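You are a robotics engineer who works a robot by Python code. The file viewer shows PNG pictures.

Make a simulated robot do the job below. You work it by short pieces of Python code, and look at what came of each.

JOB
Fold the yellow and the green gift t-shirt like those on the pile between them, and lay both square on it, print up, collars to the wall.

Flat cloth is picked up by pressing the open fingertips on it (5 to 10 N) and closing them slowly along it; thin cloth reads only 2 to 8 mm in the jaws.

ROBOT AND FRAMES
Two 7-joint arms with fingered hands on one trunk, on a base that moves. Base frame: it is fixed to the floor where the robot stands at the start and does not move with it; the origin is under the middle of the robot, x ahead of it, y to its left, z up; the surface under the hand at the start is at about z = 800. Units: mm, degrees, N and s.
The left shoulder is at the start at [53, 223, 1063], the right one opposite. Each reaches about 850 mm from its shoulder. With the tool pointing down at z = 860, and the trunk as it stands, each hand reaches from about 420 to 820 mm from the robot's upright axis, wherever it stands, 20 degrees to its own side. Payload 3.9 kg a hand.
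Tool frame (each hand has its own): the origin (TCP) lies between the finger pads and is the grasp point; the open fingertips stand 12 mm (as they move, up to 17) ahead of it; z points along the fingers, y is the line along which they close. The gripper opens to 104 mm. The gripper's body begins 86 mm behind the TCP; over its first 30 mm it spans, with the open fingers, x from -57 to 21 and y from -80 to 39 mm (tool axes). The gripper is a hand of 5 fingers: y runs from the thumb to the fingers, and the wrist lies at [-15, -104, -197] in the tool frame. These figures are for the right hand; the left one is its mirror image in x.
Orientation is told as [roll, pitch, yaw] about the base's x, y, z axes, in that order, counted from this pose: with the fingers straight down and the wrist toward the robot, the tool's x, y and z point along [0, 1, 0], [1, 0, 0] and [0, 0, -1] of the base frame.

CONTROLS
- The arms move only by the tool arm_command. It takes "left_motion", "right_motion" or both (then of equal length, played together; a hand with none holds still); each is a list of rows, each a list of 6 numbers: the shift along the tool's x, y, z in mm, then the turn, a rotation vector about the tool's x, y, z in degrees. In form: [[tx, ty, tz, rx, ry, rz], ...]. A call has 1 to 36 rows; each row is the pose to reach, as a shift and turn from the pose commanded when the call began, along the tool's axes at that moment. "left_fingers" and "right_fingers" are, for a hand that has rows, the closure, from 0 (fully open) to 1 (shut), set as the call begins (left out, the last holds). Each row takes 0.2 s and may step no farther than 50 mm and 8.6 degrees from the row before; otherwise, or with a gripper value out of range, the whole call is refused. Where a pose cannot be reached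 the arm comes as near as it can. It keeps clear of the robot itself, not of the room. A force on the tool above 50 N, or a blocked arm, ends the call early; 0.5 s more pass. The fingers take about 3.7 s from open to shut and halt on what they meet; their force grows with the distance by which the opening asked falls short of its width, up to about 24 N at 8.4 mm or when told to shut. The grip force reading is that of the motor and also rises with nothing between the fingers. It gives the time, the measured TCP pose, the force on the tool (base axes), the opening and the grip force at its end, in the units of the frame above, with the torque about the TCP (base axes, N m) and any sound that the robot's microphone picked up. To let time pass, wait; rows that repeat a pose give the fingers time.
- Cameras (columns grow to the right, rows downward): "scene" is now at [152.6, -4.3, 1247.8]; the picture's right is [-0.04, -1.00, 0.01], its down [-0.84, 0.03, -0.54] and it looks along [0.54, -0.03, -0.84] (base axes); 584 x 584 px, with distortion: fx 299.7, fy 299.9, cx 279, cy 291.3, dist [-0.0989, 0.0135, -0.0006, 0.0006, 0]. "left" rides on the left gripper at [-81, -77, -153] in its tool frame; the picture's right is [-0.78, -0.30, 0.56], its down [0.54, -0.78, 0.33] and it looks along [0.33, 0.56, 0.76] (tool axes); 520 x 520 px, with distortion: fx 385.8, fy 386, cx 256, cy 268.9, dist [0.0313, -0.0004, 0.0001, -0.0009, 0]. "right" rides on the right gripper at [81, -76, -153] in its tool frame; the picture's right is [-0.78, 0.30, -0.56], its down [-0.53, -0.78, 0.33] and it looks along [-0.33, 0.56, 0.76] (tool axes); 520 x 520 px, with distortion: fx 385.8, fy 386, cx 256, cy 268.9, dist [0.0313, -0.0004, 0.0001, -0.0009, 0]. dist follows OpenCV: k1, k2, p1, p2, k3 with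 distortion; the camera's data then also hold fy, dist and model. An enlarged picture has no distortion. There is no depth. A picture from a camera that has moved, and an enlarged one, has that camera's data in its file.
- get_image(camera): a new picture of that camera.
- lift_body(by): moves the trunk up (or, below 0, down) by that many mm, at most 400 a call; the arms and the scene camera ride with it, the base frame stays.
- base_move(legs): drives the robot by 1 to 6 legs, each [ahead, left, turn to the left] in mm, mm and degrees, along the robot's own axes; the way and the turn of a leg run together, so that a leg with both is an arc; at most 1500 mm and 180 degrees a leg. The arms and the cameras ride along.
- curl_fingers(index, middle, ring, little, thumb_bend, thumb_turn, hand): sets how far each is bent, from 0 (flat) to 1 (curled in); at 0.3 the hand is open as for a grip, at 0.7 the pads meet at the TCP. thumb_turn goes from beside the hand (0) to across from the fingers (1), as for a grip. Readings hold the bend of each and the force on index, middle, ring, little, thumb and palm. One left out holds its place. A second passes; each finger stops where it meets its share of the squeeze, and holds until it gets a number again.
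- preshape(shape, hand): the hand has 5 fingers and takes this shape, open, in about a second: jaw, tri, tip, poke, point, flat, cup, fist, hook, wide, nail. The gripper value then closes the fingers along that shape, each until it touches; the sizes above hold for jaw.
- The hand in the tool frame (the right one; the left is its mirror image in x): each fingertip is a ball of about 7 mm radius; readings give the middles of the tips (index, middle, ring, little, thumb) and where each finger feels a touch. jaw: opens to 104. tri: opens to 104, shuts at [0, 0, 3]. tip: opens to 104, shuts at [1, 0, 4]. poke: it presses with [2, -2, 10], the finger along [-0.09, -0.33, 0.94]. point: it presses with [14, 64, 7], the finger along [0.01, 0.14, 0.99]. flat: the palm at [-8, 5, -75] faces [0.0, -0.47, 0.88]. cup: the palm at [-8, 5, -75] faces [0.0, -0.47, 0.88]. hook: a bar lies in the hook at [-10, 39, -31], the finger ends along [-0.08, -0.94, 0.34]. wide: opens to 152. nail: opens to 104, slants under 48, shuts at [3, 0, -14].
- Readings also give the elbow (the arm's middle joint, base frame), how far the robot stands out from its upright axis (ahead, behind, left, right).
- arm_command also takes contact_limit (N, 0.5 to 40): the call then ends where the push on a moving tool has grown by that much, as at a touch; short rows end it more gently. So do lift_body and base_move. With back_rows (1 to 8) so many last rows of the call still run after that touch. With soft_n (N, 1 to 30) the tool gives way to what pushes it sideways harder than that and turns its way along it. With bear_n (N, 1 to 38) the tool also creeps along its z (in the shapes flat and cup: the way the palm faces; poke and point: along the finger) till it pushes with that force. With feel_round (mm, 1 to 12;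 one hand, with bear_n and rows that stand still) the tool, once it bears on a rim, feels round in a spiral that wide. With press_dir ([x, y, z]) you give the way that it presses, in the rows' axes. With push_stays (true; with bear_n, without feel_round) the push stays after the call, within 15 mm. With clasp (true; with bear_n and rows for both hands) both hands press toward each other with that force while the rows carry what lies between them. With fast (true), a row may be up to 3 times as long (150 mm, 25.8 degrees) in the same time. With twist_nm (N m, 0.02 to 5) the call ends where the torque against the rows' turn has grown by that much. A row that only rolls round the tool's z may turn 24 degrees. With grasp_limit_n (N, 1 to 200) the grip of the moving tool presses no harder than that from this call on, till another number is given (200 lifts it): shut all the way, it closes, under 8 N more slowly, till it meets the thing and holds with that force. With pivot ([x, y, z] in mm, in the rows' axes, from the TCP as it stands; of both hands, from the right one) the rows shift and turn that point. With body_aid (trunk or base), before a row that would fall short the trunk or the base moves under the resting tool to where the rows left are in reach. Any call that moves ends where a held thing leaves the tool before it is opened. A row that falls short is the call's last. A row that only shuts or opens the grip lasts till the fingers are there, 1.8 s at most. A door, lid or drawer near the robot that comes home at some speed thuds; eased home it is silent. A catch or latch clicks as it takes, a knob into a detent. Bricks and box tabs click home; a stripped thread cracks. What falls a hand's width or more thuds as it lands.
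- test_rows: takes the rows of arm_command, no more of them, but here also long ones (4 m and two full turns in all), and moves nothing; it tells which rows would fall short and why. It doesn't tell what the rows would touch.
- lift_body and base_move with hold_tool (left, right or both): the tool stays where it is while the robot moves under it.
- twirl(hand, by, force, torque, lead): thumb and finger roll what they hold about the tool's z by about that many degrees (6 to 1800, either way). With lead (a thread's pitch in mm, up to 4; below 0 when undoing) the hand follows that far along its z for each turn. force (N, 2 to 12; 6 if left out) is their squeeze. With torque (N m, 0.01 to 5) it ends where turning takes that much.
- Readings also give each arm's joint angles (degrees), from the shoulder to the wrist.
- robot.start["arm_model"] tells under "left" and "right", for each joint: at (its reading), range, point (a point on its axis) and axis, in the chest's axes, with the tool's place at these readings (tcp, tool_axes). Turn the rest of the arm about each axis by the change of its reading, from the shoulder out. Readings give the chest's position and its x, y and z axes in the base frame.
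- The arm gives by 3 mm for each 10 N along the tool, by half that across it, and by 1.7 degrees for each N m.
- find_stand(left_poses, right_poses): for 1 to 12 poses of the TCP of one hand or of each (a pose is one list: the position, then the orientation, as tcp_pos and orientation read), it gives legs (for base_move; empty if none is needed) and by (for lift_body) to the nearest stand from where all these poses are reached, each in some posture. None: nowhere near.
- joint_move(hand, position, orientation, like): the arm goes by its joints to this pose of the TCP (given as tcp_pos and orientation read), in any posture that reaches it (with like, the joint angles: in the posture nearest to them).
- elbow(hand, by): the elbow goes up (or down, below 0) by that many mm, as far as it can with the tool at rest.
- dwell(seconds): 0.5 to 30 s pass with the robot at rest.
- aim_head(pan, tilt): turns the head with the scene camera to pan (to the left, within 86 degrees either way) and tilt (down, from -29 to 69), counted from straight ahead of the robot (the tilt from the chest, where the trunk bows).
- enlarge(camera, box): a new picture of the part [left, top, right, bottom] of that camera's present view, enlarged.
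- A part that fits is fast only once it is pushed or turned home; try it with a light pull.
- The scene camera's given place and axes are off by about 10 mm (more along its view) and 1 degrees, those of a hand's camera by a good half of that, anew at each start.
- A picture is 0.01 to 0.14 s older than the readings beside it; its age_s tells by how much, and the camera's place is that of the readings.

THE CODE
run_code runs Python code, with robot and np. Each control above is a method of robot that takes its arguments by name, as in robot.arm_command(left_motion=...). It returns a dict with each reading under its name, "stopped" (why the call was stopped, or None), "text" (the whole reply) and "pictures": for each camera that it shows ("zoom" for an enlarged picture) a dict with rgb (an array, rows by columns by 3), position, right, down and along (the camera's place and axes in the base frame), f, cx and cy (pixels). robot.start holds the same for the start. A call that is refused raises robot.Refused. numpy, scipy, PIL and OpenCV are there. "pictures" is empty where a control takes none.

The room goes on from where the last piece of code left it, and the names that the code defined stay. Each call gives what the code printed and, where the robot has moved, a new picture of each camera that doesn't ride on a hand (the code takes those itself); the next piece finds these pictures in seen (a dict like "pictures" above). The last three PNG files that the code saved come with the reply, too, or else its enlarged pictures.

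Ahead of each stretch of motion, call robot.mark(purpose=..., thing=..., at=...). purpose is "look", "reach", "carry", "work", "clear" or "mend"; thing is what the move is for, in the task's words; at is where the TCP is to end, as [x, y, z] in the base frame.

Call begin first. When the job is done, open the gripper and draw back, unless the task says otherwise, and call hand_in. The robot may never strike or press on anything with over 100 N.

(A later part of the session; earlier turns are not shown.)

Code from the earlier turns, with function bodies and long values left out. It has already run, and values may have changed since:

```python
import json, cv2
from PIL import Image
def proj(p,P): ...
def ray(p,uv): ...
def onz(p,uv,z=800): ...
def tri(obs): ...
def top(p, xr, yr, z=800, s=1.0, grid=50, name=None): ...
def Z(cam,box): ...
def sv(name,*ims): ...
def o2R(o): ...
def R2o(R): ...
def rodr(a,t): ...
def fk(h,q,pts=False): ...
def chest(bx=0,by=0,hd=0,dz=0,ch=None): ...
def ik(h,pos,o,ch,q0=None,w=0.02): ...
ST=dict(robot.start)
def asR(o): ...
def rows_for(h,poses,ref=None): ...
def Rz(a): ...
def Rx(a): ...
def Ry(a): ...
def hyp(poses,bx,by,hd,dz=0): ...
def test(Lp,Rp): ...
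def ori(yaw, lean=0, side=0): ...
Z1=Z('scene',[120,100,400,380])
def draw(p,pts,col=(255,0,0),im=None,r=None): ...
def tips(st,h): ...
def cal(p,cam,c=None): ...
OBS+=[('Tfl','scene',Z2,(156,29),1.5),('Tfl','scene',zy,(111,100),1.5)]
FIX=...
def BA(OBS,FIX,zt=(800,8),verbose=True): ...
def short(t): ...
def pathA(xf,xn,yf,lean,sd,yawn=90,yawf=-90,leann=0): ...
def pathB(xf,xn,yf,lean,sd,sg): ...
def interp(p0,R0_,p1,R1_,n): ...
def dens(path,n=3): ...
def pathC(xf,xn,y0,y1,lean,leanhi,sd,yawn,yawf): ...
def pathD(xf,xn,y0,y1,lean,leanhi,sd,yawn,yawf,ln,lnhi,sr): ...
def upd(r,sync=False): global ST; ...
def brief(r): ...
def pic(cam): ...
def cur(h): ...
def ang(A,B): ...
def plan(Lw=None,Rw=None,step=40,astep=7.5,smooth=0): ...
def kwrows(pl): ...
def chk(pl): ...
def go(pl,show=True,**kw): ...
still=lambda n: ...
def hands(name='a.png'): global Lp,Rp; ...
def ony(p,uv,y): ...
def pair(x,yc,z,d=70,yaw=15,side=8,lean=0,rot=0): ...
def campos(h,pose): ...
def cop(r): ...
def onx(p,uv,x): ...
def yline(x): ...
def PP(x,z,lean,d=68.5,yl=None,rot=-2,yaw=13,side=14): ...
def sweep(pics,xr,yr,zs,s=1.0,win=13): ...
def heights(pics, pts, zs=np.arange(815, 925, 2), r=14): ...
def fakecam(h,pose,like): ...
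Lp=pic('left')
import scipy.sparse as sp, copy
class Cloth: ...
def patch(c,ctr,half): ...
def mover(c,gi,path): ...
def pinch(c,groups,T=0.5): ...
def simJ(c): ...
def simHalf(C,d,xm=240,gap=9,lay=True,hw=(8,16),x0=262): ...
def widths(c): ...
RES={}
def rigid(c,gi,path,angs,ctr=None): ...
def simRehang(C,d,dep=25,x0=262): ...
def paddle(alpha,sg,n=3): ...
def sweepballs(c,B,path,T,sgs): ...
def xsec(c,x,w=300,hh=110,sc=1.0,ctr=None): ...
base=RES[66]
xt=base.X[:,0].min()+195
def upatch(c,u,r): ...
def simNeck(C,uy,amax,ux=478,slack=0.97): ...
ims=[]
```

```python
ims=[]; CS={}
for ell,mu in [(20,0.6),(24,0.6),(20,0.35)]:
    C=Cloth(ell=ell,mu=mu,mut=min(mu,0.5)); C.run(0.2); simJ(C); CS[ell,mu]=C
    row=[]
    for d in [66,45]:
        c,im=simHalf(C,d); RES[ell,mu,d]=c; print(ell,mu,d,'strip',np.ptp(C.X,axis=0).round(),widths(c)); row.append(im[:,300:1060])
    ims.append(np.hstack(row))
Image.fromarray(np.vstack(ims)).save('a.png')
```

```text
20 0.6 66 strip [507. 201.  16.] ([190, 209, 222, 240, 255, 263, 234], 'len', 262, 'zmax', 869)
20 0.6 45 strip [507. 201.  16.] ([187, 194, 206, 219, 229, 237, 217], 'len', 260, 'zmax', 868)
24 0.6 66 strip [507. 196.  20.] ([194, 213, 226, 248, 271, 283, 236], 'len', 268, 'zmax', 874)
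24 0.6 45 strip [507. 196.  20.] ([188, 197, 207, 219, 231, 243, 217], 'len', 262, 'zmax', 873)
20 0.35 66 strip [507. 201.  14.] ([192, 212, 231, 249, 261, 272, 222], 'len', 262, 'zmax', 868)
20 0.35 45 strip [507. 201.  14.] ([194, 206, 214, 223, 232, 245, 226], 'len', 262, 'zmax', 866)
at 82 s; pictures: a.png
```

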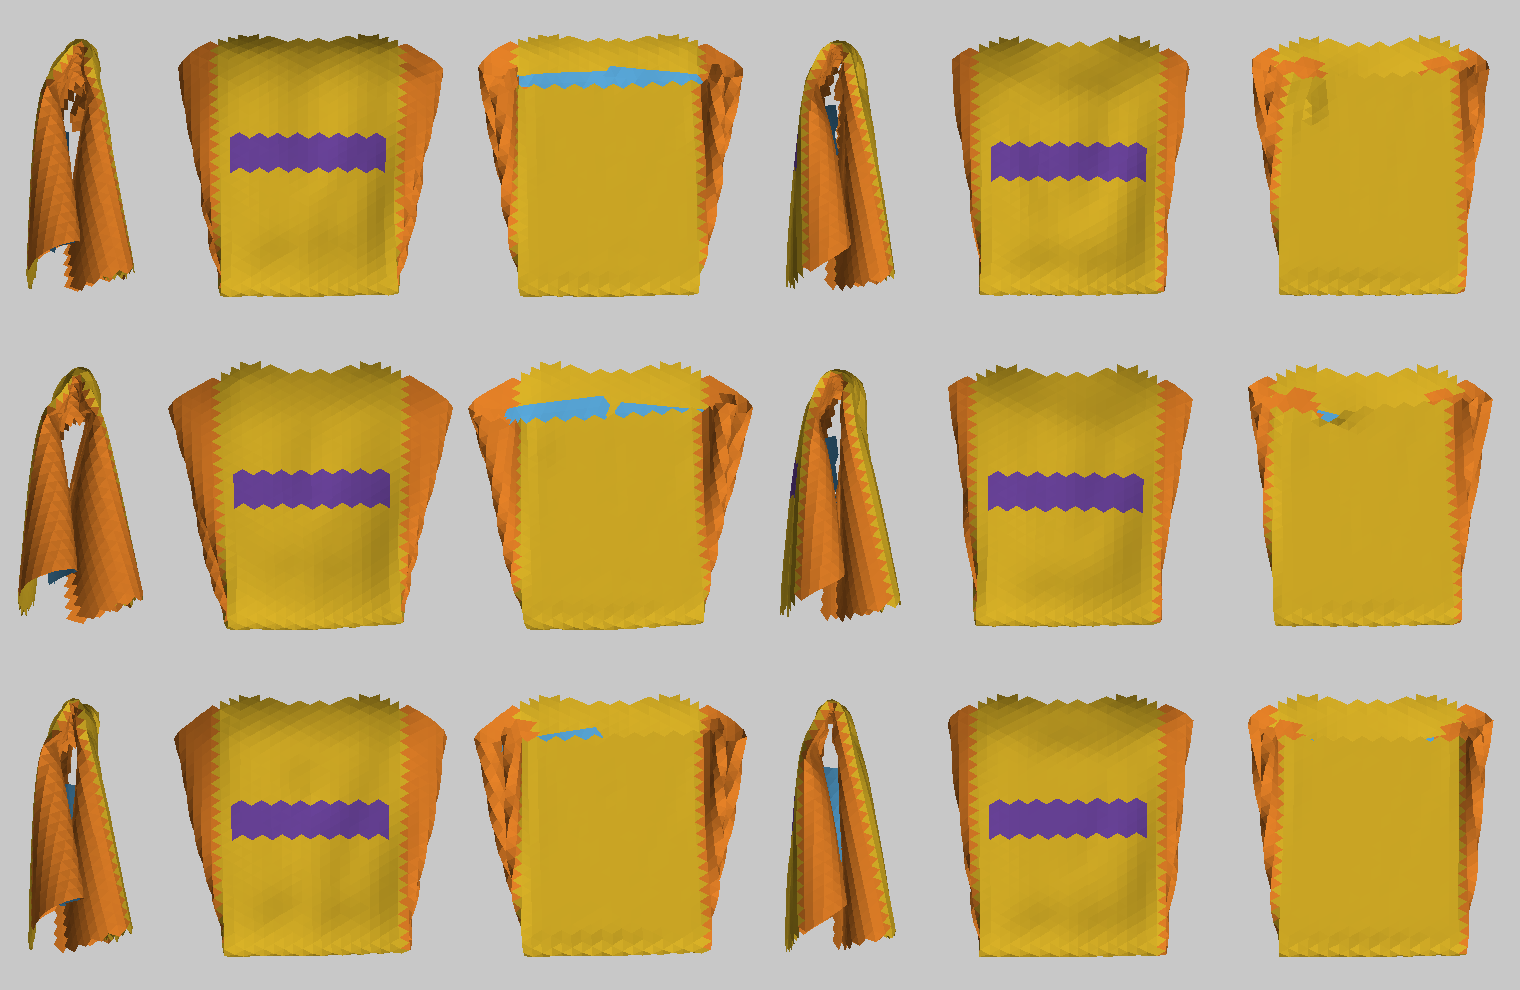

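```python
C14=Cloth(ell=14,mu=0.7); C14.run(0.2); simJ(C14)
B14,_=simHalf(C14,66); print('base14',widths(B14)); c,_=simHalf(C14,44); print('d44',widths(c))
ims=[]
for base_ in [B14]:
  xt=base_.X[:,0].min()+185
  ims.append(np.vstack([base_.show('top'),xsec(base_,xt)]))
  for name,yy,conv,lift,allL in [('a',82,35,15,False),('b',82,50,15,False),('c',82,50,40,False),('d',82,35,2,True),('e',82,50,15,True),('f',60,40,20,False),('g',95,55,25,False)]:
    c=copy.deepcopy(base_); G=[]
    for sg in (1,-1):
        g=patch(c,(xt,c.yc+sg*yy),(14,9)); G.append(g if allL else g[c.U[g,0]>240])
    gi=np.concatenate(G); X0=c.X[gi].copy(); sgn=np.concatenate([np.full(len(g),s_) for g,s_ in zip(G,(1,-1))])
    c.run(1.4,lambda t:(gi,X0+np.c_[0*sgn,-sgn*conv*t,0*sgn+lift*np.sin(np.pi*t)**0.5 if t<1 else 0*sgn],None)); c.run(0.2,mover(c,gi,[[0,0,0],[0.01,0,0]])); c.run(1.2)
    print(name,widths(c)); ims.append(np.vstack([c.show('top'),xsec(c,xt)]))
Image.fromarray(np.vstack([np.hstack(ims[:4]),np.hstack(ims[4:])])).save('a.png')
```

```text
base14 ([190, 204, 217, 228, 236, 231, 217], 'len', 257, 'zmax', 871)
d44 ([185, 192, 197, 207, 210, 209, 195], 'len', 257, 'zmax', 877)
a ([192, 206, 214, 219, 221, 225, 205], 'len', 259, 'zmax', 873)
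b ([191, 206, 213, 216, 218, 223, 194], 'len', 273, 'zmax', 876)
c ([191, 205, 213, 216, 217, 220, 162], 'len', 260, 'zmax', 883)
d ([191, 203, 216, 229, 231, 225, 216], 'len', 254, 'zmax', 870)
e ([192, 204, 213, 220, 223, 218, 208], 'len', 264, 'zmax', 881)
f ([190, 205, 213, 214, 216, 219, 165], 'len', 267, 'zmax', 874)
g ([192, 205, 216, 221, 218, 223, 182], 'len', 258, 'zmax', 874)
at 82 s; pictures: a.png
```

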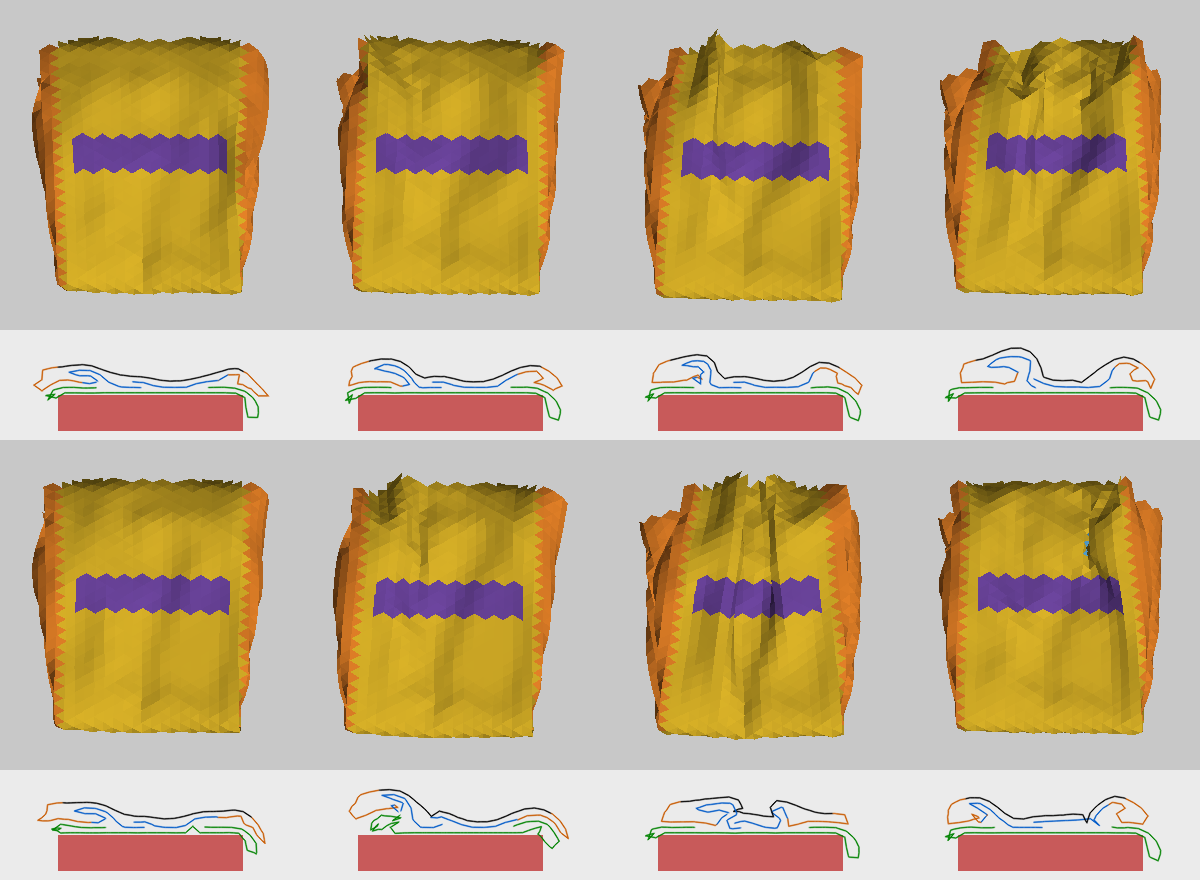

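```python
def clampmove(c,G,sgs,path,angs,rolls,convs):
    gi=np.concatenate(G); X0=[c.X[g].copy() for g in G]; ct=[x.mean(0) for x in X0]; path=np.array(path,float); L=np.r_[0,np.cumsum(np.linalg.norm(np.diff(path,axis=0),axis=1))]
    def fn(t):
        t=0.5*(t+t*t*(3-2*t)); u=t*L[-1]; p=np.array([np.interp(u,L,path[:,k]) for k in range(3)]); I=lambda v:np.interp(u,L,v)
        return gi,np.concatenate([c_+(x-c_)@(Rx(-sg*I(rolls))@Ry(I(angs))).T+p+[0,-sg*I(convs),0] for x,c_,sg in zip(X0,ct,sgs)]),None
    return fn
def rough(c):
    X=c.X; gx=((X[:,0]-X[:,0].min())//15).astype(int); gy=((X[:,1]-X[:,1].min())//15).astype(int); Hh=np.zeros((gx.max()+1,gy.max()+1)); np.maximum.at(Hh,(gx,gy),X[:,2]); v=Hh[Hh>835]
    return 'ztop mean %.0f p95 %.0f'%(v.mean(),np.percentile(v,95)),'w95 %.0f'%np.diff(np.percentile(X[:,1],[2.5,97.5]))[0]
def simRe2(C,d,dep,roll,x0=290):
    c=copy.deepcopy(C); xa=c.X[:,0].min(); yc=c.yc; sg=[1,-1]
    G=[patch(c,(xa+dep,yc+s_*d),(7,11)) for s_ in sg]; z0=c.X[G[0],2].mean()
    c.run(2.0,clampmove(c,G,sg,[[0,0,0],[60,0,90],[190,0,225],[x0,0,1085-z0]],[0,30,65,70],[0,0,roll,roll],[0]*4)); c.run(1.2,mover(c,np.concatenate(G),[[0,0,0],[0.1,0,0]]))
    ims=[c.show('back')]; z1=c.X[G[0],2].mean()
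    c.run(2.8,clampmove(c,G,sg,[[0,0,0],[-5,0,1030-z1],[-85,0,1018-z1],[-x0,0,862-z1]],[0,0,0,-30],[0,0,0,-roll],[0]*4)); c.run(0.8)
    return c,np.vstack(ims+[c.show('top'),c.show('bot'),xsec(c,c.X[:,0].min()+185)])
print('base',widths(B14),rough(B14)); ims=[]
for d,dep,roll in [(44,30,0),(34,30,0),(34,30,20),(44,30,30),(34,42,15)]:
    c,im=simRe2(B14,d,dep,roll); ims.append(im); print(d,dep,roll,widths(c),rough(c))
sv('a.png',*ims)
```

```text
base ([190, 204, 217, 228, 236, 231, 217], 'len', 257, 'zmax', 871) ('ztop mean 857 p95 868', 'w95 210')
44 30 0 ([188, 199, 212, 221, 232, 236, 222], 'len', 256, 'zmax', 868) ('ztop mean 857 p95 867', 'w95 204')
34 30 0 ([180, 196, 209, 213, 221, 232, 215], 'len', 258, 'zmax', 874) ('ztop mean 859 p95 869', 'w95 197')
34 30 20 ([186, 192, 198, 207, 211, 208, 204], 'len', 263, 'zmax', 872) ('ztop mean 862 p95 871', 'w95 188')
44 30 30 ([186, 197, 204, 206, 214, 222, 217], 'len', 259, 'zmax', 870) ('ztop mean 859 p95 868', 'w95 194')
34 42 15 ([187, 198, 205, 212, 217, 221, 217], 'len', 259, 'zmax', 875) ('ztop mean 860 p95 873', 'w95 194')
at 82 s; pictures: a.png
```

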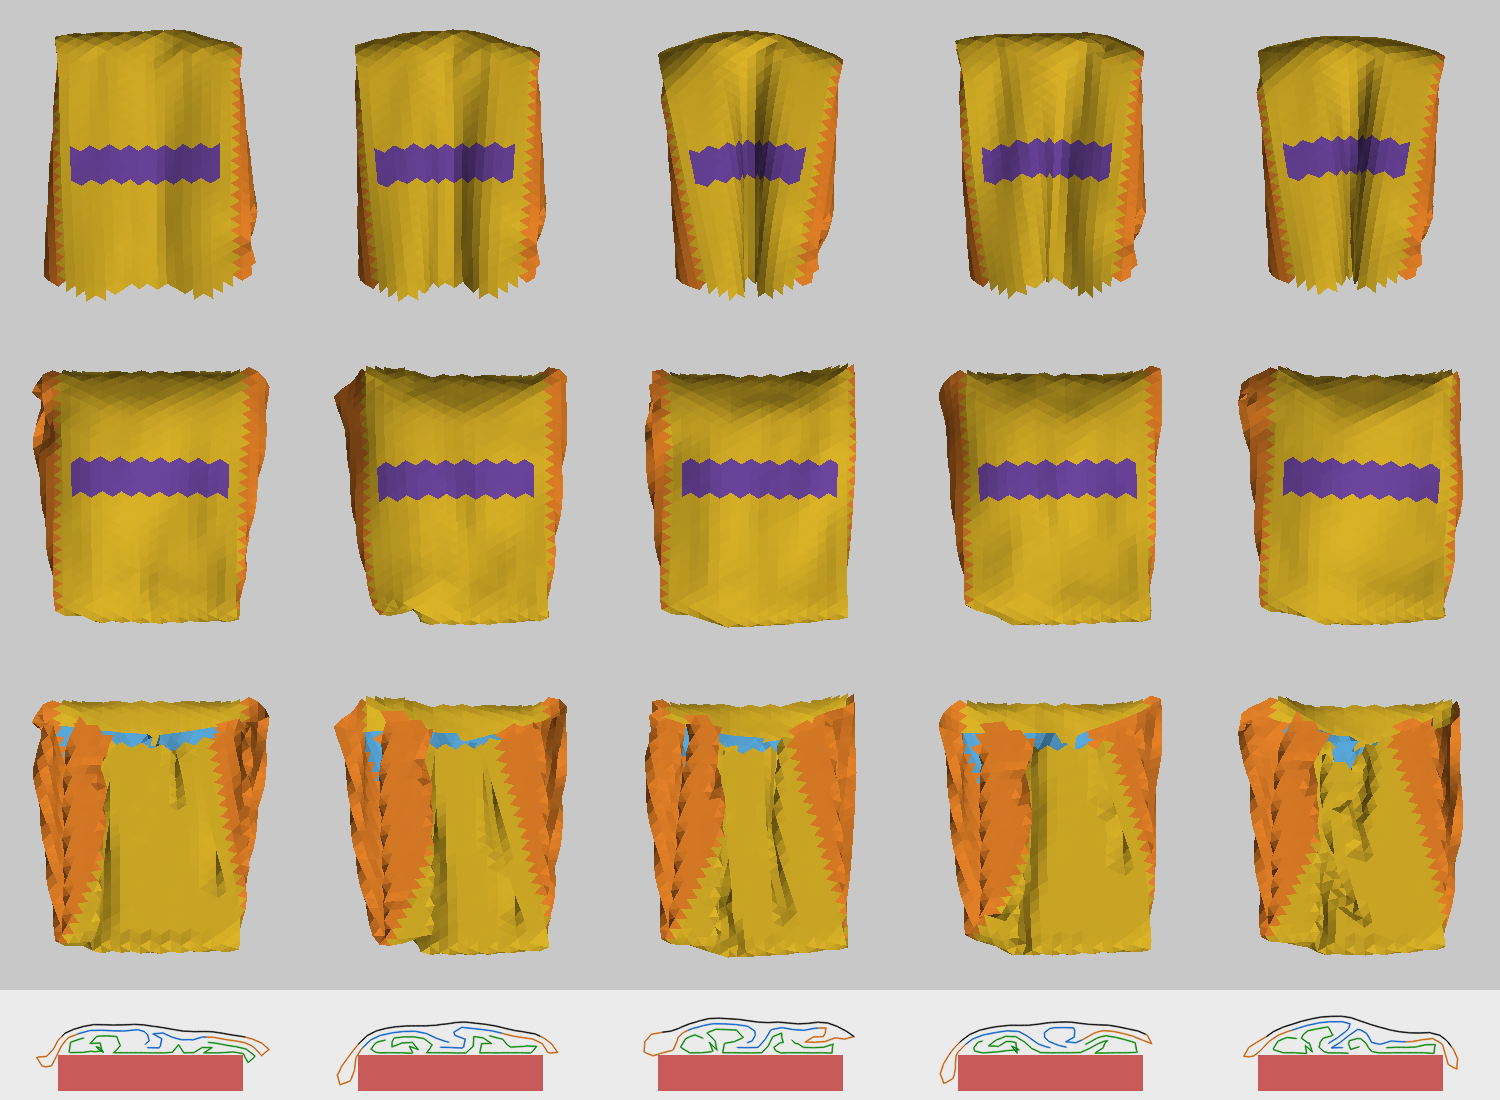

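```python
def section(p,x,yr,zr,s=2.0):
    ys=np.arange(yr[1],yr[0],-1/s); zs_=np.arange(zr[1],zr[0],-1/s); Zz,Yy=np.meshgrid(zs_,ys,indexing='ij')
    uv=np.nan_to_num(proj(p,np.stack([np.full_like(Yy,x),Yy,Zz],-1)),nan=-10).astype(np.float32)
    return cv2.remap(np.ascontiguousarray(p['rgb']),uv[...,0],uv[...,1],cv2.INTER_LINEAR)
def gridyz(im,yr,zr,s=2.0):
    im=im.copy()
    for y in range(int(np.ceil(yr[0]/20)*20),yr[1],20):
        c_=int((yr[1]-y)*s); cv2.line(im,(c_,0),(c_,im.shape[0]),(0,200,255),1); cv2.putText(im,str(y),(c_+1,10),0,0.32,(255,255,255),1,cv2.LINE_AA)
    for z_ in range(int(np.ceil(zr[0]/20)*20),zr[1],20):
        r_=int((zr[1]-z_)*s); cv2.line(im,(0,r_),(im.shape[1],r_),(0,200,255),1); cv2.putText(im,str(z_),(1,r_-1),0,0.32,(255,255,255),1,cv2.LINE_AA)
    return im
Rp=pic('right'); asc=cal(Z('scene',[190,130,370,310]),'scene')
def ymask(im):
    im=im.astype(int); return (im[...,0]>85)&(im[...,1]>0.62*im[...,0])&(im[...,2]<0.5*im[...,1])&(im[...,0]>im[...,1])
rows=[]; yr=(-440,-130); zr_=(800,910)
for x in [660,740,780,815]:
    m=[ymask(section(p,x,yr,zr_)) for p in (asc,Lp,Rp)]
    im=np.stack(m,-1).astype(np.uint8)*170+20
    rows.append(gridyz(im.astype(np.uint8),yr,zr_))
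Image.fromarray(np.vstack([np.hstack(rows[:2]),np.hstack(rows[2:])])).save('a.png')
```

```text
at 82 s; pictures: a.png
```

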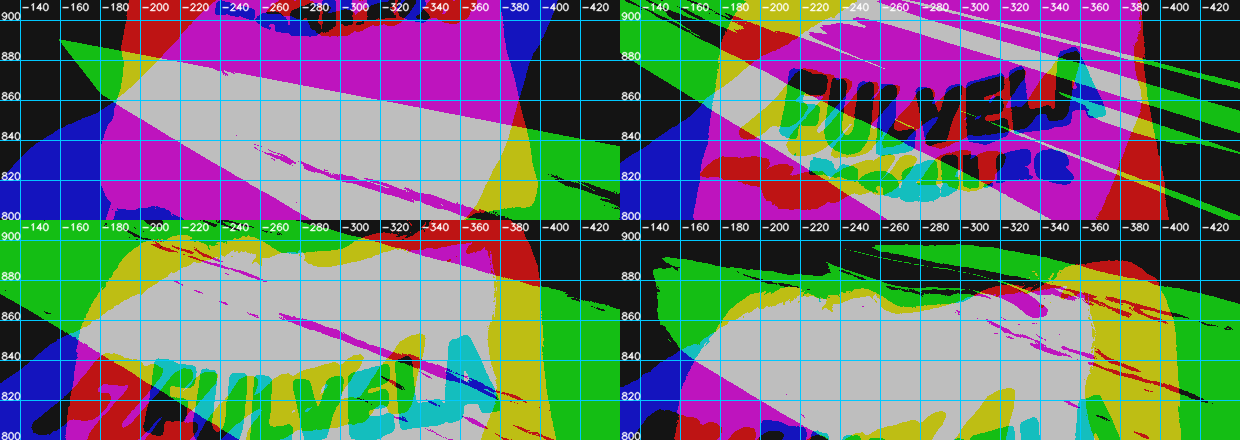

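```python
def edges(c,sg):
    x0=c.X[:,0].min(); k0=c.U[:,0]>250
    return [int((sg*(c.X[k0&(c.X[:,0]>=x0+a_)&(c.X[:,0]<x0+a_+30),1]-c.yc)).max()) for a_ in range(60,240,30)]
ims=[]
for B_,sg in [(B14,-1),(B14,1)]:
  xt=B_.X[:,0].min()+188; print('base',sg,edges(B_,sg),rough(B_)); row=[np.vstack([B_.show('top'),xsec(B_,xt)])]
  for conv,lift,roll in [(30,10,0),(42,12,0),(40,22,40),(40,15,-40)]:
    c=copy.deepcopy(B_); k=(np.abs(c.X[:,0]-xt)<14)&(c.U[:,0]>250); ye=(sg*(c.X[k,1]-c.yc)).max(); g=np.nonzero(k&(sg*(c.X[:,1]-c.yc)>ye-20))[0]
    c.run(1.2,clampmove(c,[g],[sg],[[0,0,0],[0,-sg*conv*0.3,lift],[0,-sg*conv,lift]],[0,0,0],[0,roll/2,roll],[0,0,0])); c.run(1.2)
    print(conv,lift,roll,edges(c,sg),edges(c,-sg),rough(c)); row.append(np.vstack([c.show('top'),xsec(c,xt)]))
  ims.append(np.hstack(row))
Image.fromarray(np.vstack(ims)).save('a.png')
```

```text
base -1 [96, 99, 108, 116, 118, 117] ('ztop mean 857 p95 868', 'w95 210')
30 10 0 [96, 104, 110, 117, 119, 122] [101, 108, 114, 117, 117, 109] ('ztop mean 856 p95 868', 'w95 211')
42 12 0 [95, 100, 105, 104, 101, 104] [103, 109, 114, 117, 117, 110] ('ztop mean 857 p95 869', 'w95 206')
40 22 40 [96, 102, 105, 105, 98, 93] [103, 109, 114, 117, 117, 110] ('ztop mean 858 p95 869', 'w95 206')
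40 15 -40 [95, 99, 101, 100, 96, 92] [103, 109, 114, 117, 117, 110] ('ztop mean 858 p95 871', 'w95 204')
base 1 [103, 108, 114, 117, 117, 109] ('ztop mean 857 p95 868', 'w95 210')
30 10 0 [102, 108, 115, 116, 114, 105] [97, 99, 108, 116, 118, 117] ('ztop mean 856 p95 868', 'w95 210')
42 12 0 [102, 107, 112, 114, 109, 103] [97, 99, 108, 116, 118, 117] ('ztop mean 856 p95 868', 'w95 208')
40 22 40 [101, 104, 109, 113, 110, 104] [97, 99, 108, 116, 118, 117] ('ztop mean 857 p95 870', 'w95 208')
40 15 -40 [103, 110, 114, 117, 115, 107] [97, 99, 108, 116, 118, 117] ('ztop mean 856 p95 867', 'w95 210')
at 82 s; pictures: a.png
```

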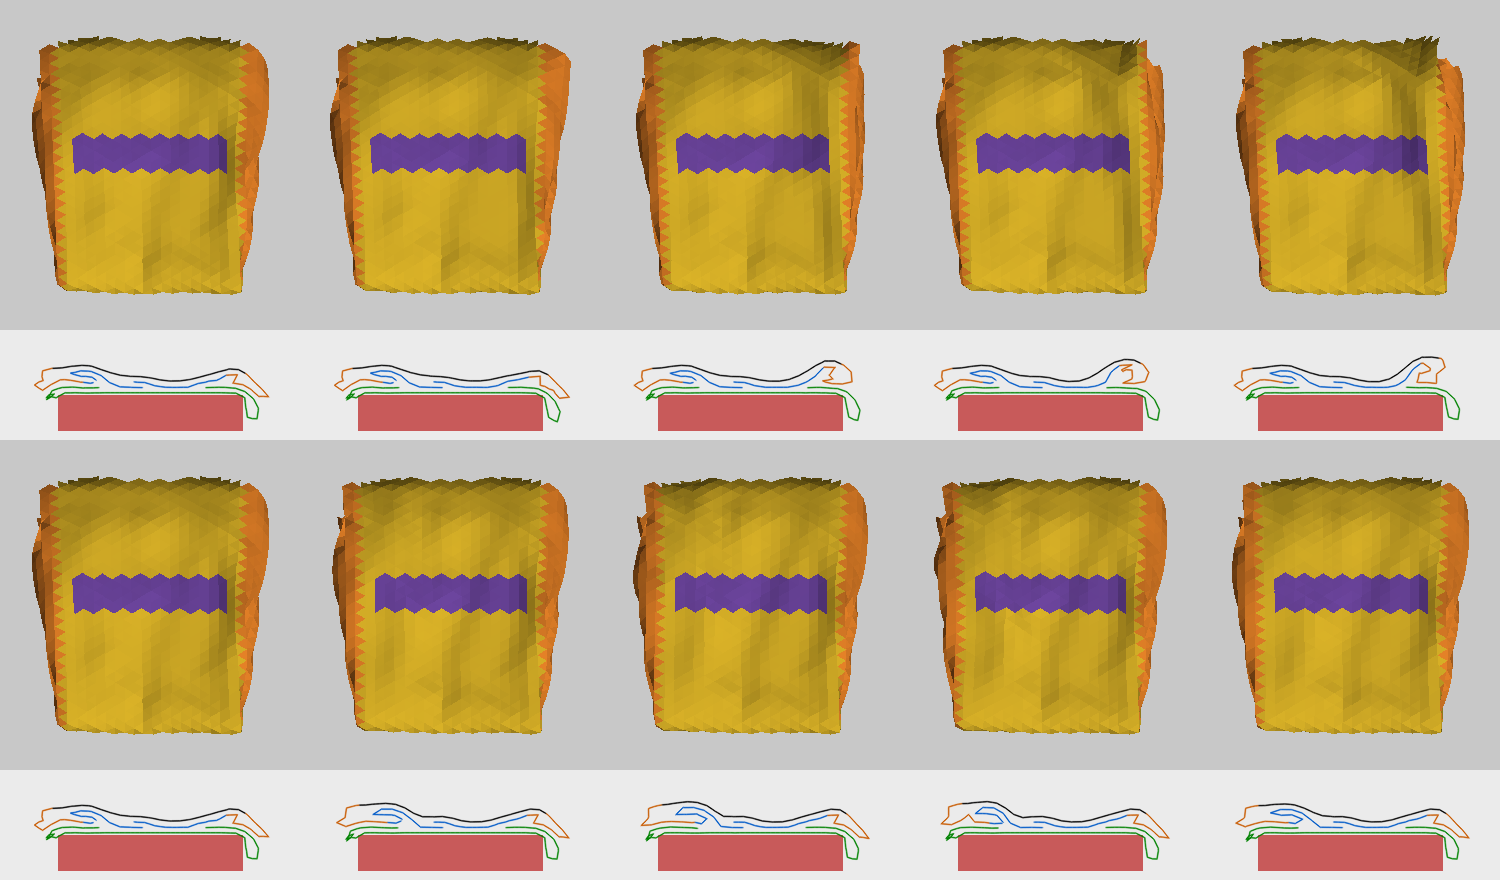

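```python
OT=ori(-90,8,42); G=np.array([798,-180,856.]); ap=OT[:,2]
pl=plan([(G-ap*45,OT),(G-ap*18,OT),(G,OT),(G+[0,-10,12],OT),(G+[0,-46,16],OT)],None,step=25); print(chk(pl))
ch=(np.array(ST['chest position']),np.array(ST['chest axes']).T); print(ik('left',G,OT,ch,ST['left_joint angles']))
robot.mark(purpose='mend',thing='yellow t-shirt, overhanging left shoulder',at=list(G))
pl=plan([(G-ap*48,OT),(G-ap*24,OT)],None,step=[22,12],astep=6)
r=go(pl,left_fingers=0.58); print(tips(r,'left').round())
Lp=pic('left'); a=cal(Z('scene',[150,130,310,290]),'scene')
fut=tips(r,'left')+ap*24
sv('a.png',draw(Lp,fut,r=7),draw(a,fut,r=7))
```

```text
every row is in reach
(array([ 69.72481395,  25.76689764, -42.69439144,  45.87354277, 126.75617922, -76.63504654, -90.16986429]), np.float64(0.0054503358259337074), array([483.39893517,  55.6284291 , 929.54555994]))
t 84.3 stopped None
  left [794.6, -163.9, 873.7] [8.1, -42.3, -89.9] F [-0.3, 0.8, 0.8] w 43.7 g 0.1 ff [0.0, 0.0, 0.0, 0.0, 0.0, 0.1]
     q [70.3, 28.9, -43.2, 49.0, 128.7, -76.8, -88.3] el [477.0, 72.0, 936.0]
  right [612.3, -456.2, 944.5] [4.9, -13.5, 36.5] F [-0.2, 0.0, 0.1] w 52.4 g 0.0 ff [0.1, 0.0, 0.0, 0.1, 0.0, 0.0]
     q [70.3, 63.4, -46.2, 129.7, -105.8, 63.8, -152.7] el [361.0, -807.0, 999.0]
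  base [157.7, -301.8, -0.0] chest [175.6, -298.4, 1068.3] ["left joints allow a turn about the tool's z of: [20.0, -60.0]"]
[[ 789. -189.  889.]
 [ 806. -187.  891.]
 [ 821. -184.  897.]
 [ 836. -175.  910.]
 [ 795. -143.  851.]]
at 84 s; pictures: scene, a.png
```

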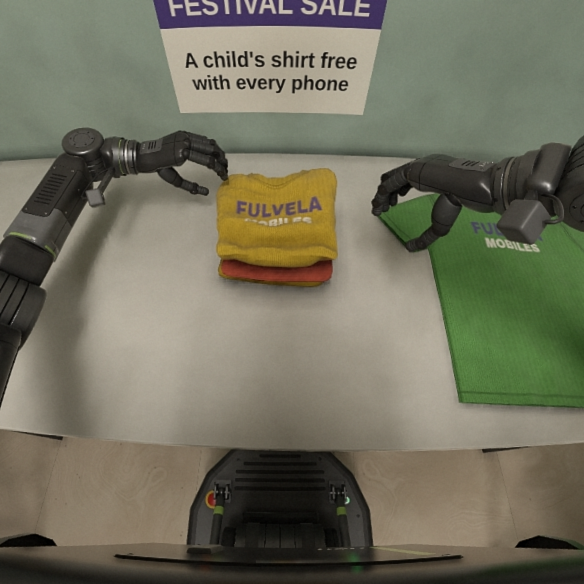

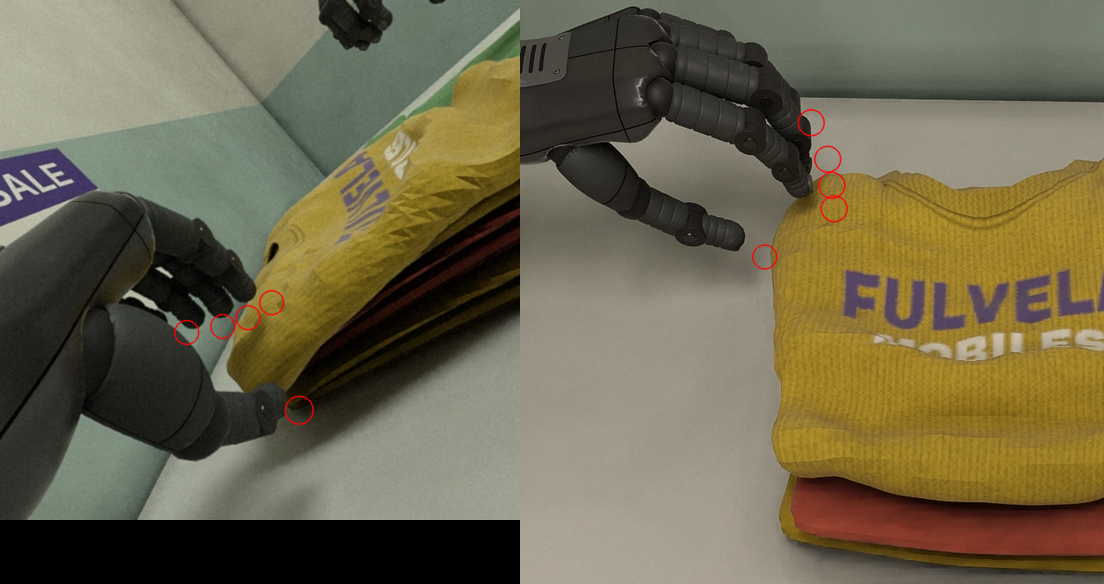

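```python
G=np.array([798,-182,851.])
pl=plan([(G+[0,9,5],OT),(G,OT)],None,step=9); r=go(pl,show=False)
r=upd(robot.arm_command(left_motion=still(8),left_fingers=1,grasp_limit_n=12),True); brief(r)
Lp=pic('left'); a=cal(Z('scene',[190,130,370,310]),'scene'); sv('a.png',Lp['rgb'],a['rgb'])
```

```text
t 89.7 stopped None
  left [797.5, -181.8, 851.5] [8.0, -41.8, -89.9] F [-1.5, 1.9, 2.8] w 0.0 g 11.8 ff [0.0, 0.1, 0.1, 0.1, 0.1, 0.0]
     q [69.3, 26.1, -43.4, 46.7, 127.3, -75.8, -90.4] el [481.0, 57.0, 928.0]
  right [612.2, -456.3, 944.4] [4.9, -13.5, 36.5] F [-0.2, -0.2, 0.1] w 52.4 g 0.1 ff [0.1, 0.0, 0.1, 0.1, 0.1, 0.0]
     q [70.3, 63.3, -46.2, 129.6, -105.8, 63.8, -152.8] el [361.0, -807.0, 999.0]
  base [157.7, -301.8, -0.0] chest [175.2, -298.3, 1068.3] ["left joints allow a turn about the tool's z of: [20.0, -60.0]"]
at 91 s; pictures: scene, a.png
```

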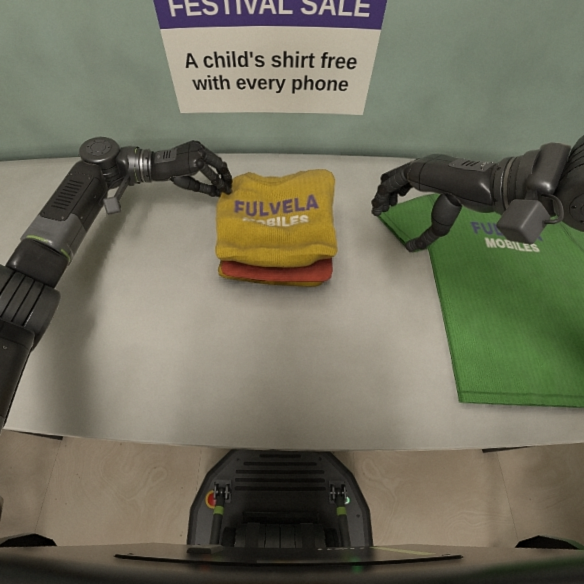

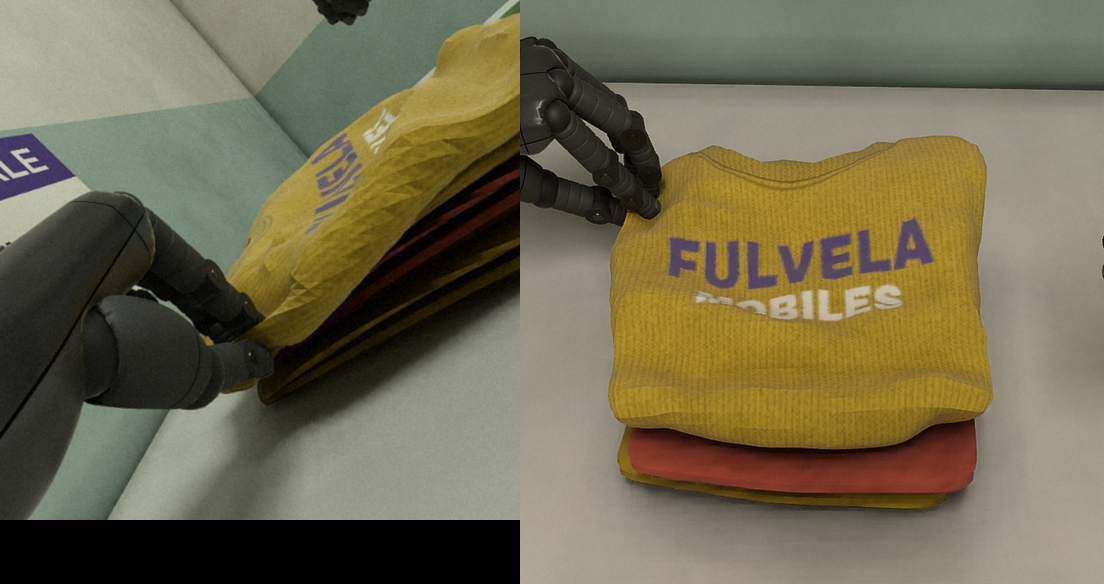

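```python
pl=plan([(G+[0,-6,10],OT),(G+[0,-22,17],OT),(G+[0,-46,17],OT)],None,step=7,smooth=1); r=go(pl)
Lp=pic('left'); a=cal(Z('scene',[190,130,370,310]),'scene'); sv('a.png',Lp['rgb'],a['rgb'])
```

```text
t 96.3 stopped None
  left [797.8, -228.7, 867.5] [7.8, -42.2, -90.2] F [-0.4, 1.2, 0.9] w 0.0 g 12.0 ff [0.0, 0.0, 0.0, 0.1, 0.0, 0.1]
     q [69.7, 23.0, -43.6, 50.6, 125.0, -71.4, -85.9] el [488.0, 41.0, 927.0]
  right [612.3, -456.6, 944.3] [4.9, -13.5, 36.5] F [-0.2, -0.1, 0.2] w 52.4 g 0.0 ff [0.1, 0.1, 0.1, 0.1, 0.0, 0.0]
     q [70.3, 63.4, -46.2, 129.7, -105.8, 63.8, -152.7] el [360.0, -807.0, 999.0]
  base [157.7, -301.8, -0.0] chest [175.6, -298.7, 1068.3] ["left joints allow a turn about the tool's z of: [30.0, -50.0]"]
at 97 s; pictures: scene, a.png
```

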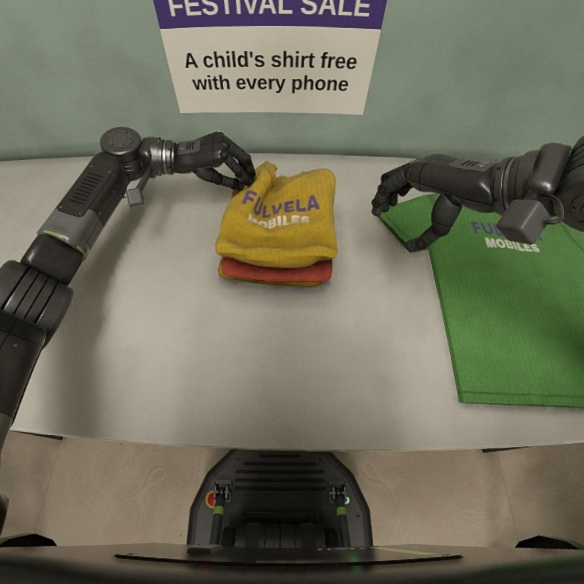

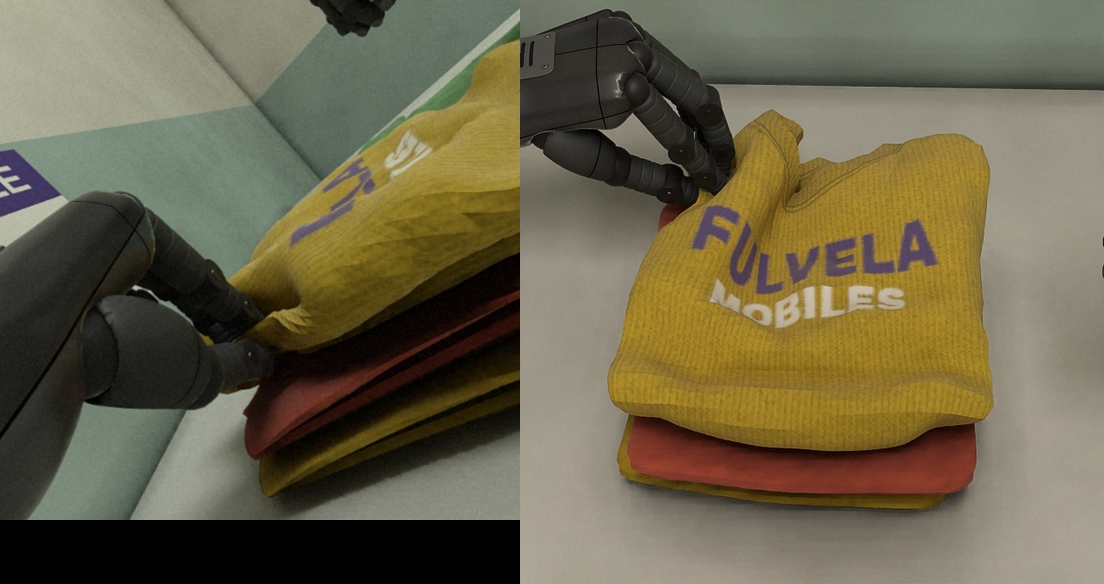

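```python
robot.mark(purpose='clear',thing='yellow t-shirt, left shoulder',at=[790,-140,900])
p,R=cur('left')
d=[(0,0),(1,0),(2,0),(4,0),(7,1),(11,2),(17,4),(26,7),(38,12),(52,19),(68,27),(82,34)]
pl={'left':[(p+[0,a_,b_],R) for a_,b_ in d]}
r=go(pl,left_fingers=0.72,grasp_limit_n=200)
Lp=pic('left'); a=cal(Z('scene',[190,130,370,310]),'scene'); sv('a.png',Lp['rgb'],a['rgb'],top(a,(580,900),(-440,-150),z=860,s=1.8))
```

```text
t 100.2 stopped None
  left [797.6, -146.2, 901.6] [7.8, -42.3, -90.2] F [-0.4, 1.0, 0.6] w 27.4 g 0.1 ff [0.0, 0.0, 0.0, 0.0, 0.0, 0.0]
     q [73.5, 29.6, -42.3, 46.8, 128.5, -80.4, -86.4] el [482.9, 75.0, 952.0]
  right [612.3, -456.3, 944.3] [4.9, -13.5, 36.4] F [-0.3, -0.3, 0.0] w 52.4 g 0.0 ff [0.1, 0.1, 0.0, 0.1, 0.1, 0.0]
     q [70.3, 63.4, -46.2, 129.7, -105.8, 63.8, -152.7] el [360.0, -807.0, 999.0]
  base [157.7, -301.8, -0.0] chest [175.5, -298.3, 1068.3] ["left joints allow a turn about the tool's z of: [20.0, -60.0]"]
at 100 s; pictures: scene, a.png
```

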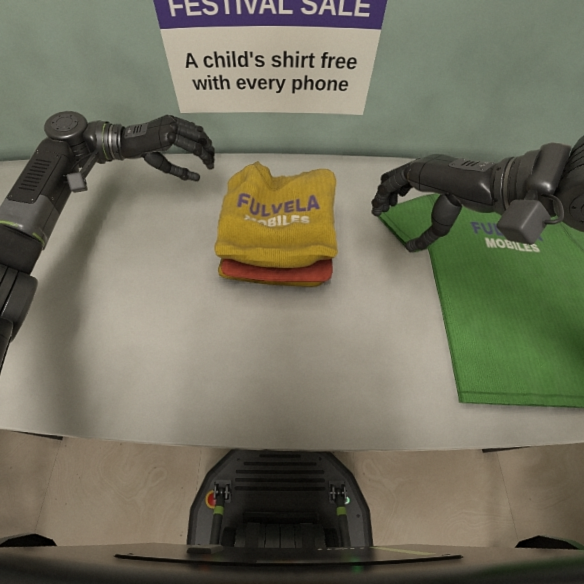

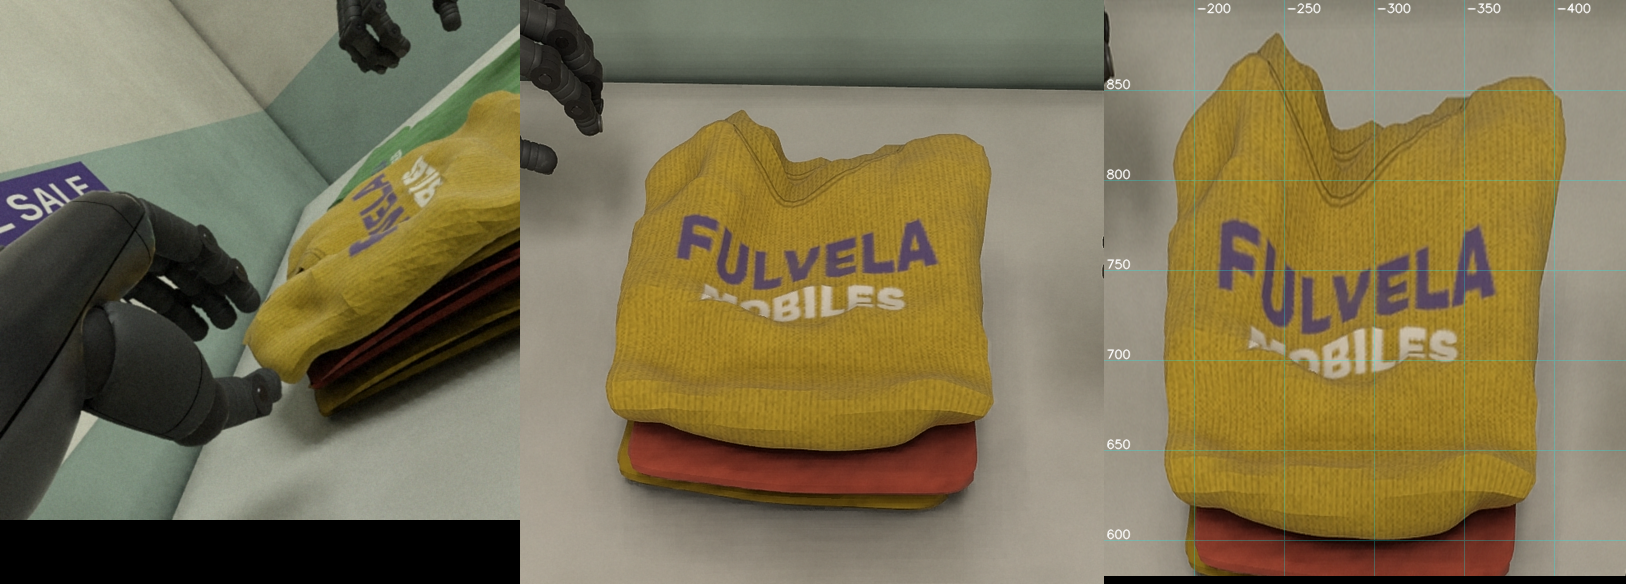

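```python
CAL,PT,ZT=BA(OBS,FIX,zt=(800,0.5),verbose=False); print({k:v.round(2) for k,v in CAL.items()})
print({k:v.round().tolist() for k,v in PT.items() if k[0] in 'GP'})
S=pic('scene'); zg=cal(Z('scene',[360,170,584,420]),'scene')
sv('a.png',top(zg,(330,930),(-1100,-470),z=803,s=1.1),top(cal(Z1,'scene'),(330,930),(-1100,-470),z=803,s=1.1))
print(ST['robot x, y, heading'],ST['chest position'])
```

```text
{'scene': array([-5.29, -5.67,  1.7 ,  0.55,  0.1 , -0.19]), 'left': array([ 1.33, -0.9 ,  0.96, -0.16,  0.5 , -0.13]), 'right': array([ 4.45, -0.82, -3.95,  0.05, -0.17,  0.68])}
{'GhemL': [400.0, -560.0, 803.0], 'GhemR': [370.0, -927.0, 803.0], 'GneckL': [884.0, -728.0, 803.0], 'GneckR': [873.0, -849.0, 803.0], 'GpitL': [689.0, -584.0, 803.0], 'GslvLhi': [785.0, -497.0, 803.0], 'GslvLlo': [680.0, -550.0, 803.0], 'GslvRhi': [739.0, -1068.0, 803.0], 'GslvRlo': [642.0, -989.0, 803.0], 'PneckL': [848.0, -239.0, 833.0], 'PneckR': [833.0, -338.0, 841.0]}
[157.7, -301.8, -0.0] [175.5, -298.3, 1068.3]
at 100 s; pictures: a.png
```

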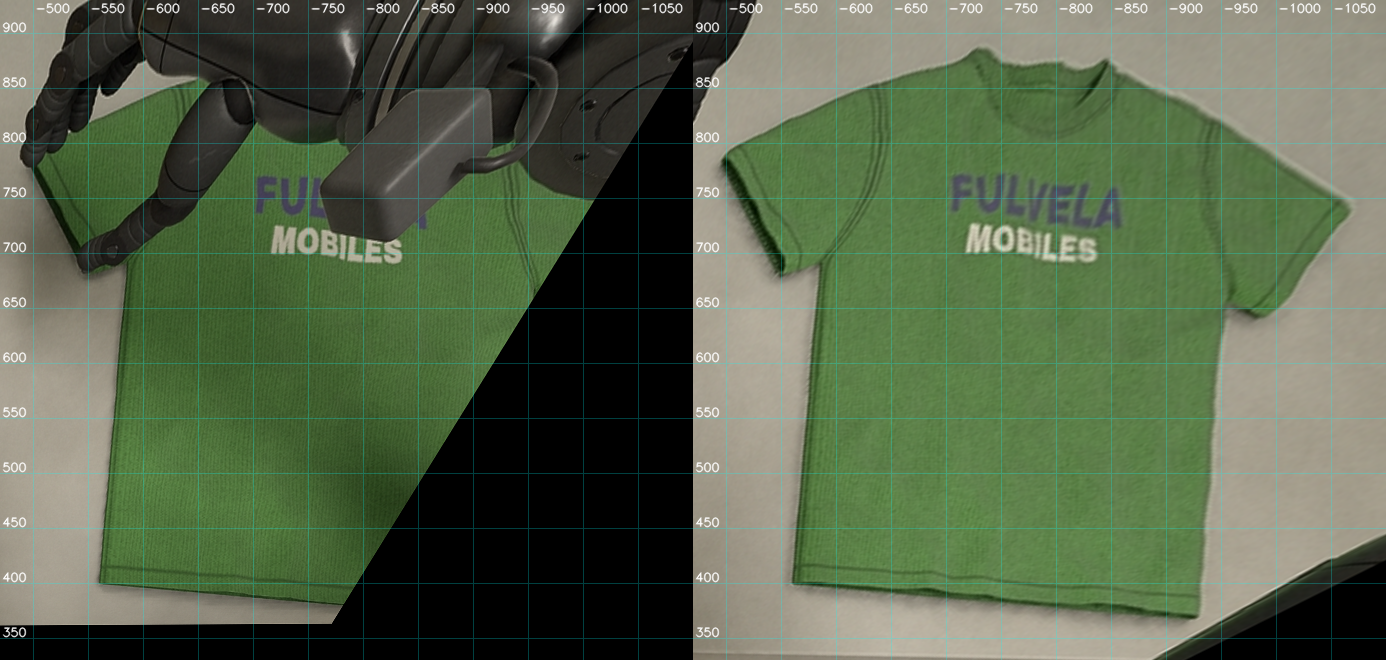

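```python
def basepose(): 
    c=ST['chest position']; hd=np.degrees(np.arctan2(ST['chest axes'][0][1],ST['chest axes'][0][0])); return c[0]-15.5*np.cos(np.radians(hd)),c[1],hd
print(basepose())
def hyp2(poses,b1):
    b0=basepose(); Q=Rz(b0[2]-b1[2]); return [(Q@(np.array(p,float)-[b1[0],b1[1],0])+[b0[0],b0[1],0],Q@asR(o)) for p,o in poses]
TH=-5.1; QG=Rz(TH); NG=np.array([421,-657.5,0]); LG=420
def GP(u,n,z,yaw,lean=0,side=0): return (NG+QG@[u,n,0]+[0,0,z],QG@ori(yaw,lean,side))
def Jpath(n1,yawn=88):
    L=[GP(LG,0,900,-90,12),GP(LG,0,813,-90,12),GP(LG,15,985,-90,18,8),GP(LG,n1,1178,-90,28,22),GP(LG,n1-222,975,-90,20,10),GP(LG,n1-65,826,-90,12,20),GP(LG,n1-20,906,-90,12,20)]
    R=[GP(0,0,900,yawn),GP(0,0,813,yawn),GP(0,15,985,yawn,-4,-4),GP(0,n1,1178,yawn,0,-22),GP(0,n1-222,975,yawn-4,-10,0),GP(0,n1-65,826,yawn,0,12),GP(0,n1-29,906,yawn,0,12)]
    return L,R
for xr,yr in [(270,0),(270,-25),(280,-25),(270,-50)]:
  for yawn in [88,82]:
    b=NG-QG@[xr,yr,0]; b1=(b[0],b[1],TH); L,R=Jpath(140-yr,yawn)
    pl=plan(hyp2(L,b1),hyp2(R,b1),step=55,astep=12); print(xr,yr,yawn,np.round(b1),len(pl['left']),chk(pl))
```

```text
(np.float64(160.00000960083662), -298.3, np.float64(0.06377145749139379))
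270 0 88 [ 152. -633.   -5.] 28 every row is in reach
270 0 82 [ 152. -633.   -5.] 28 every row is in reach
270 -25 88 [ 154. -609.   -5.] 28 every row is in reach
270 -25 82 [ 154. -609.   -5.] 28 every row is in reach
280 -25 88 [ 144. -608.   -5.] 28 left hand would fall short: row 5, 6, 7 (row 5: the arm is stretched; short by 8.0 mm and 2.0 degrees
280 -25 82 [ 144. -608.   -5.] 28 left hand would fall short: row 5, 6, 7 (row 5: the arm is stretched; short by 8.0 mm and 2.0 degrees
270 -50 88 [ 157. -584.   -5.] 28 left hand would fall short: row 7 (row 7: the arm is stretched; short by 22.0 mm and 0.0 degrees
270 -50 82 [ 157. -584.   -5.] 27 left hand would fall short: row 6 (row 6: joint 4 at its end (1 is at the shoulder); short by 22.0 mm and 0.0 degrees | right hand would fall short: row 4, 5, 6, 7 (row 4: joint 4 at its end (1 is at the shoulder); short by 19.0 mm and 4.0 degrees
at 100 s; pictures: scene
```

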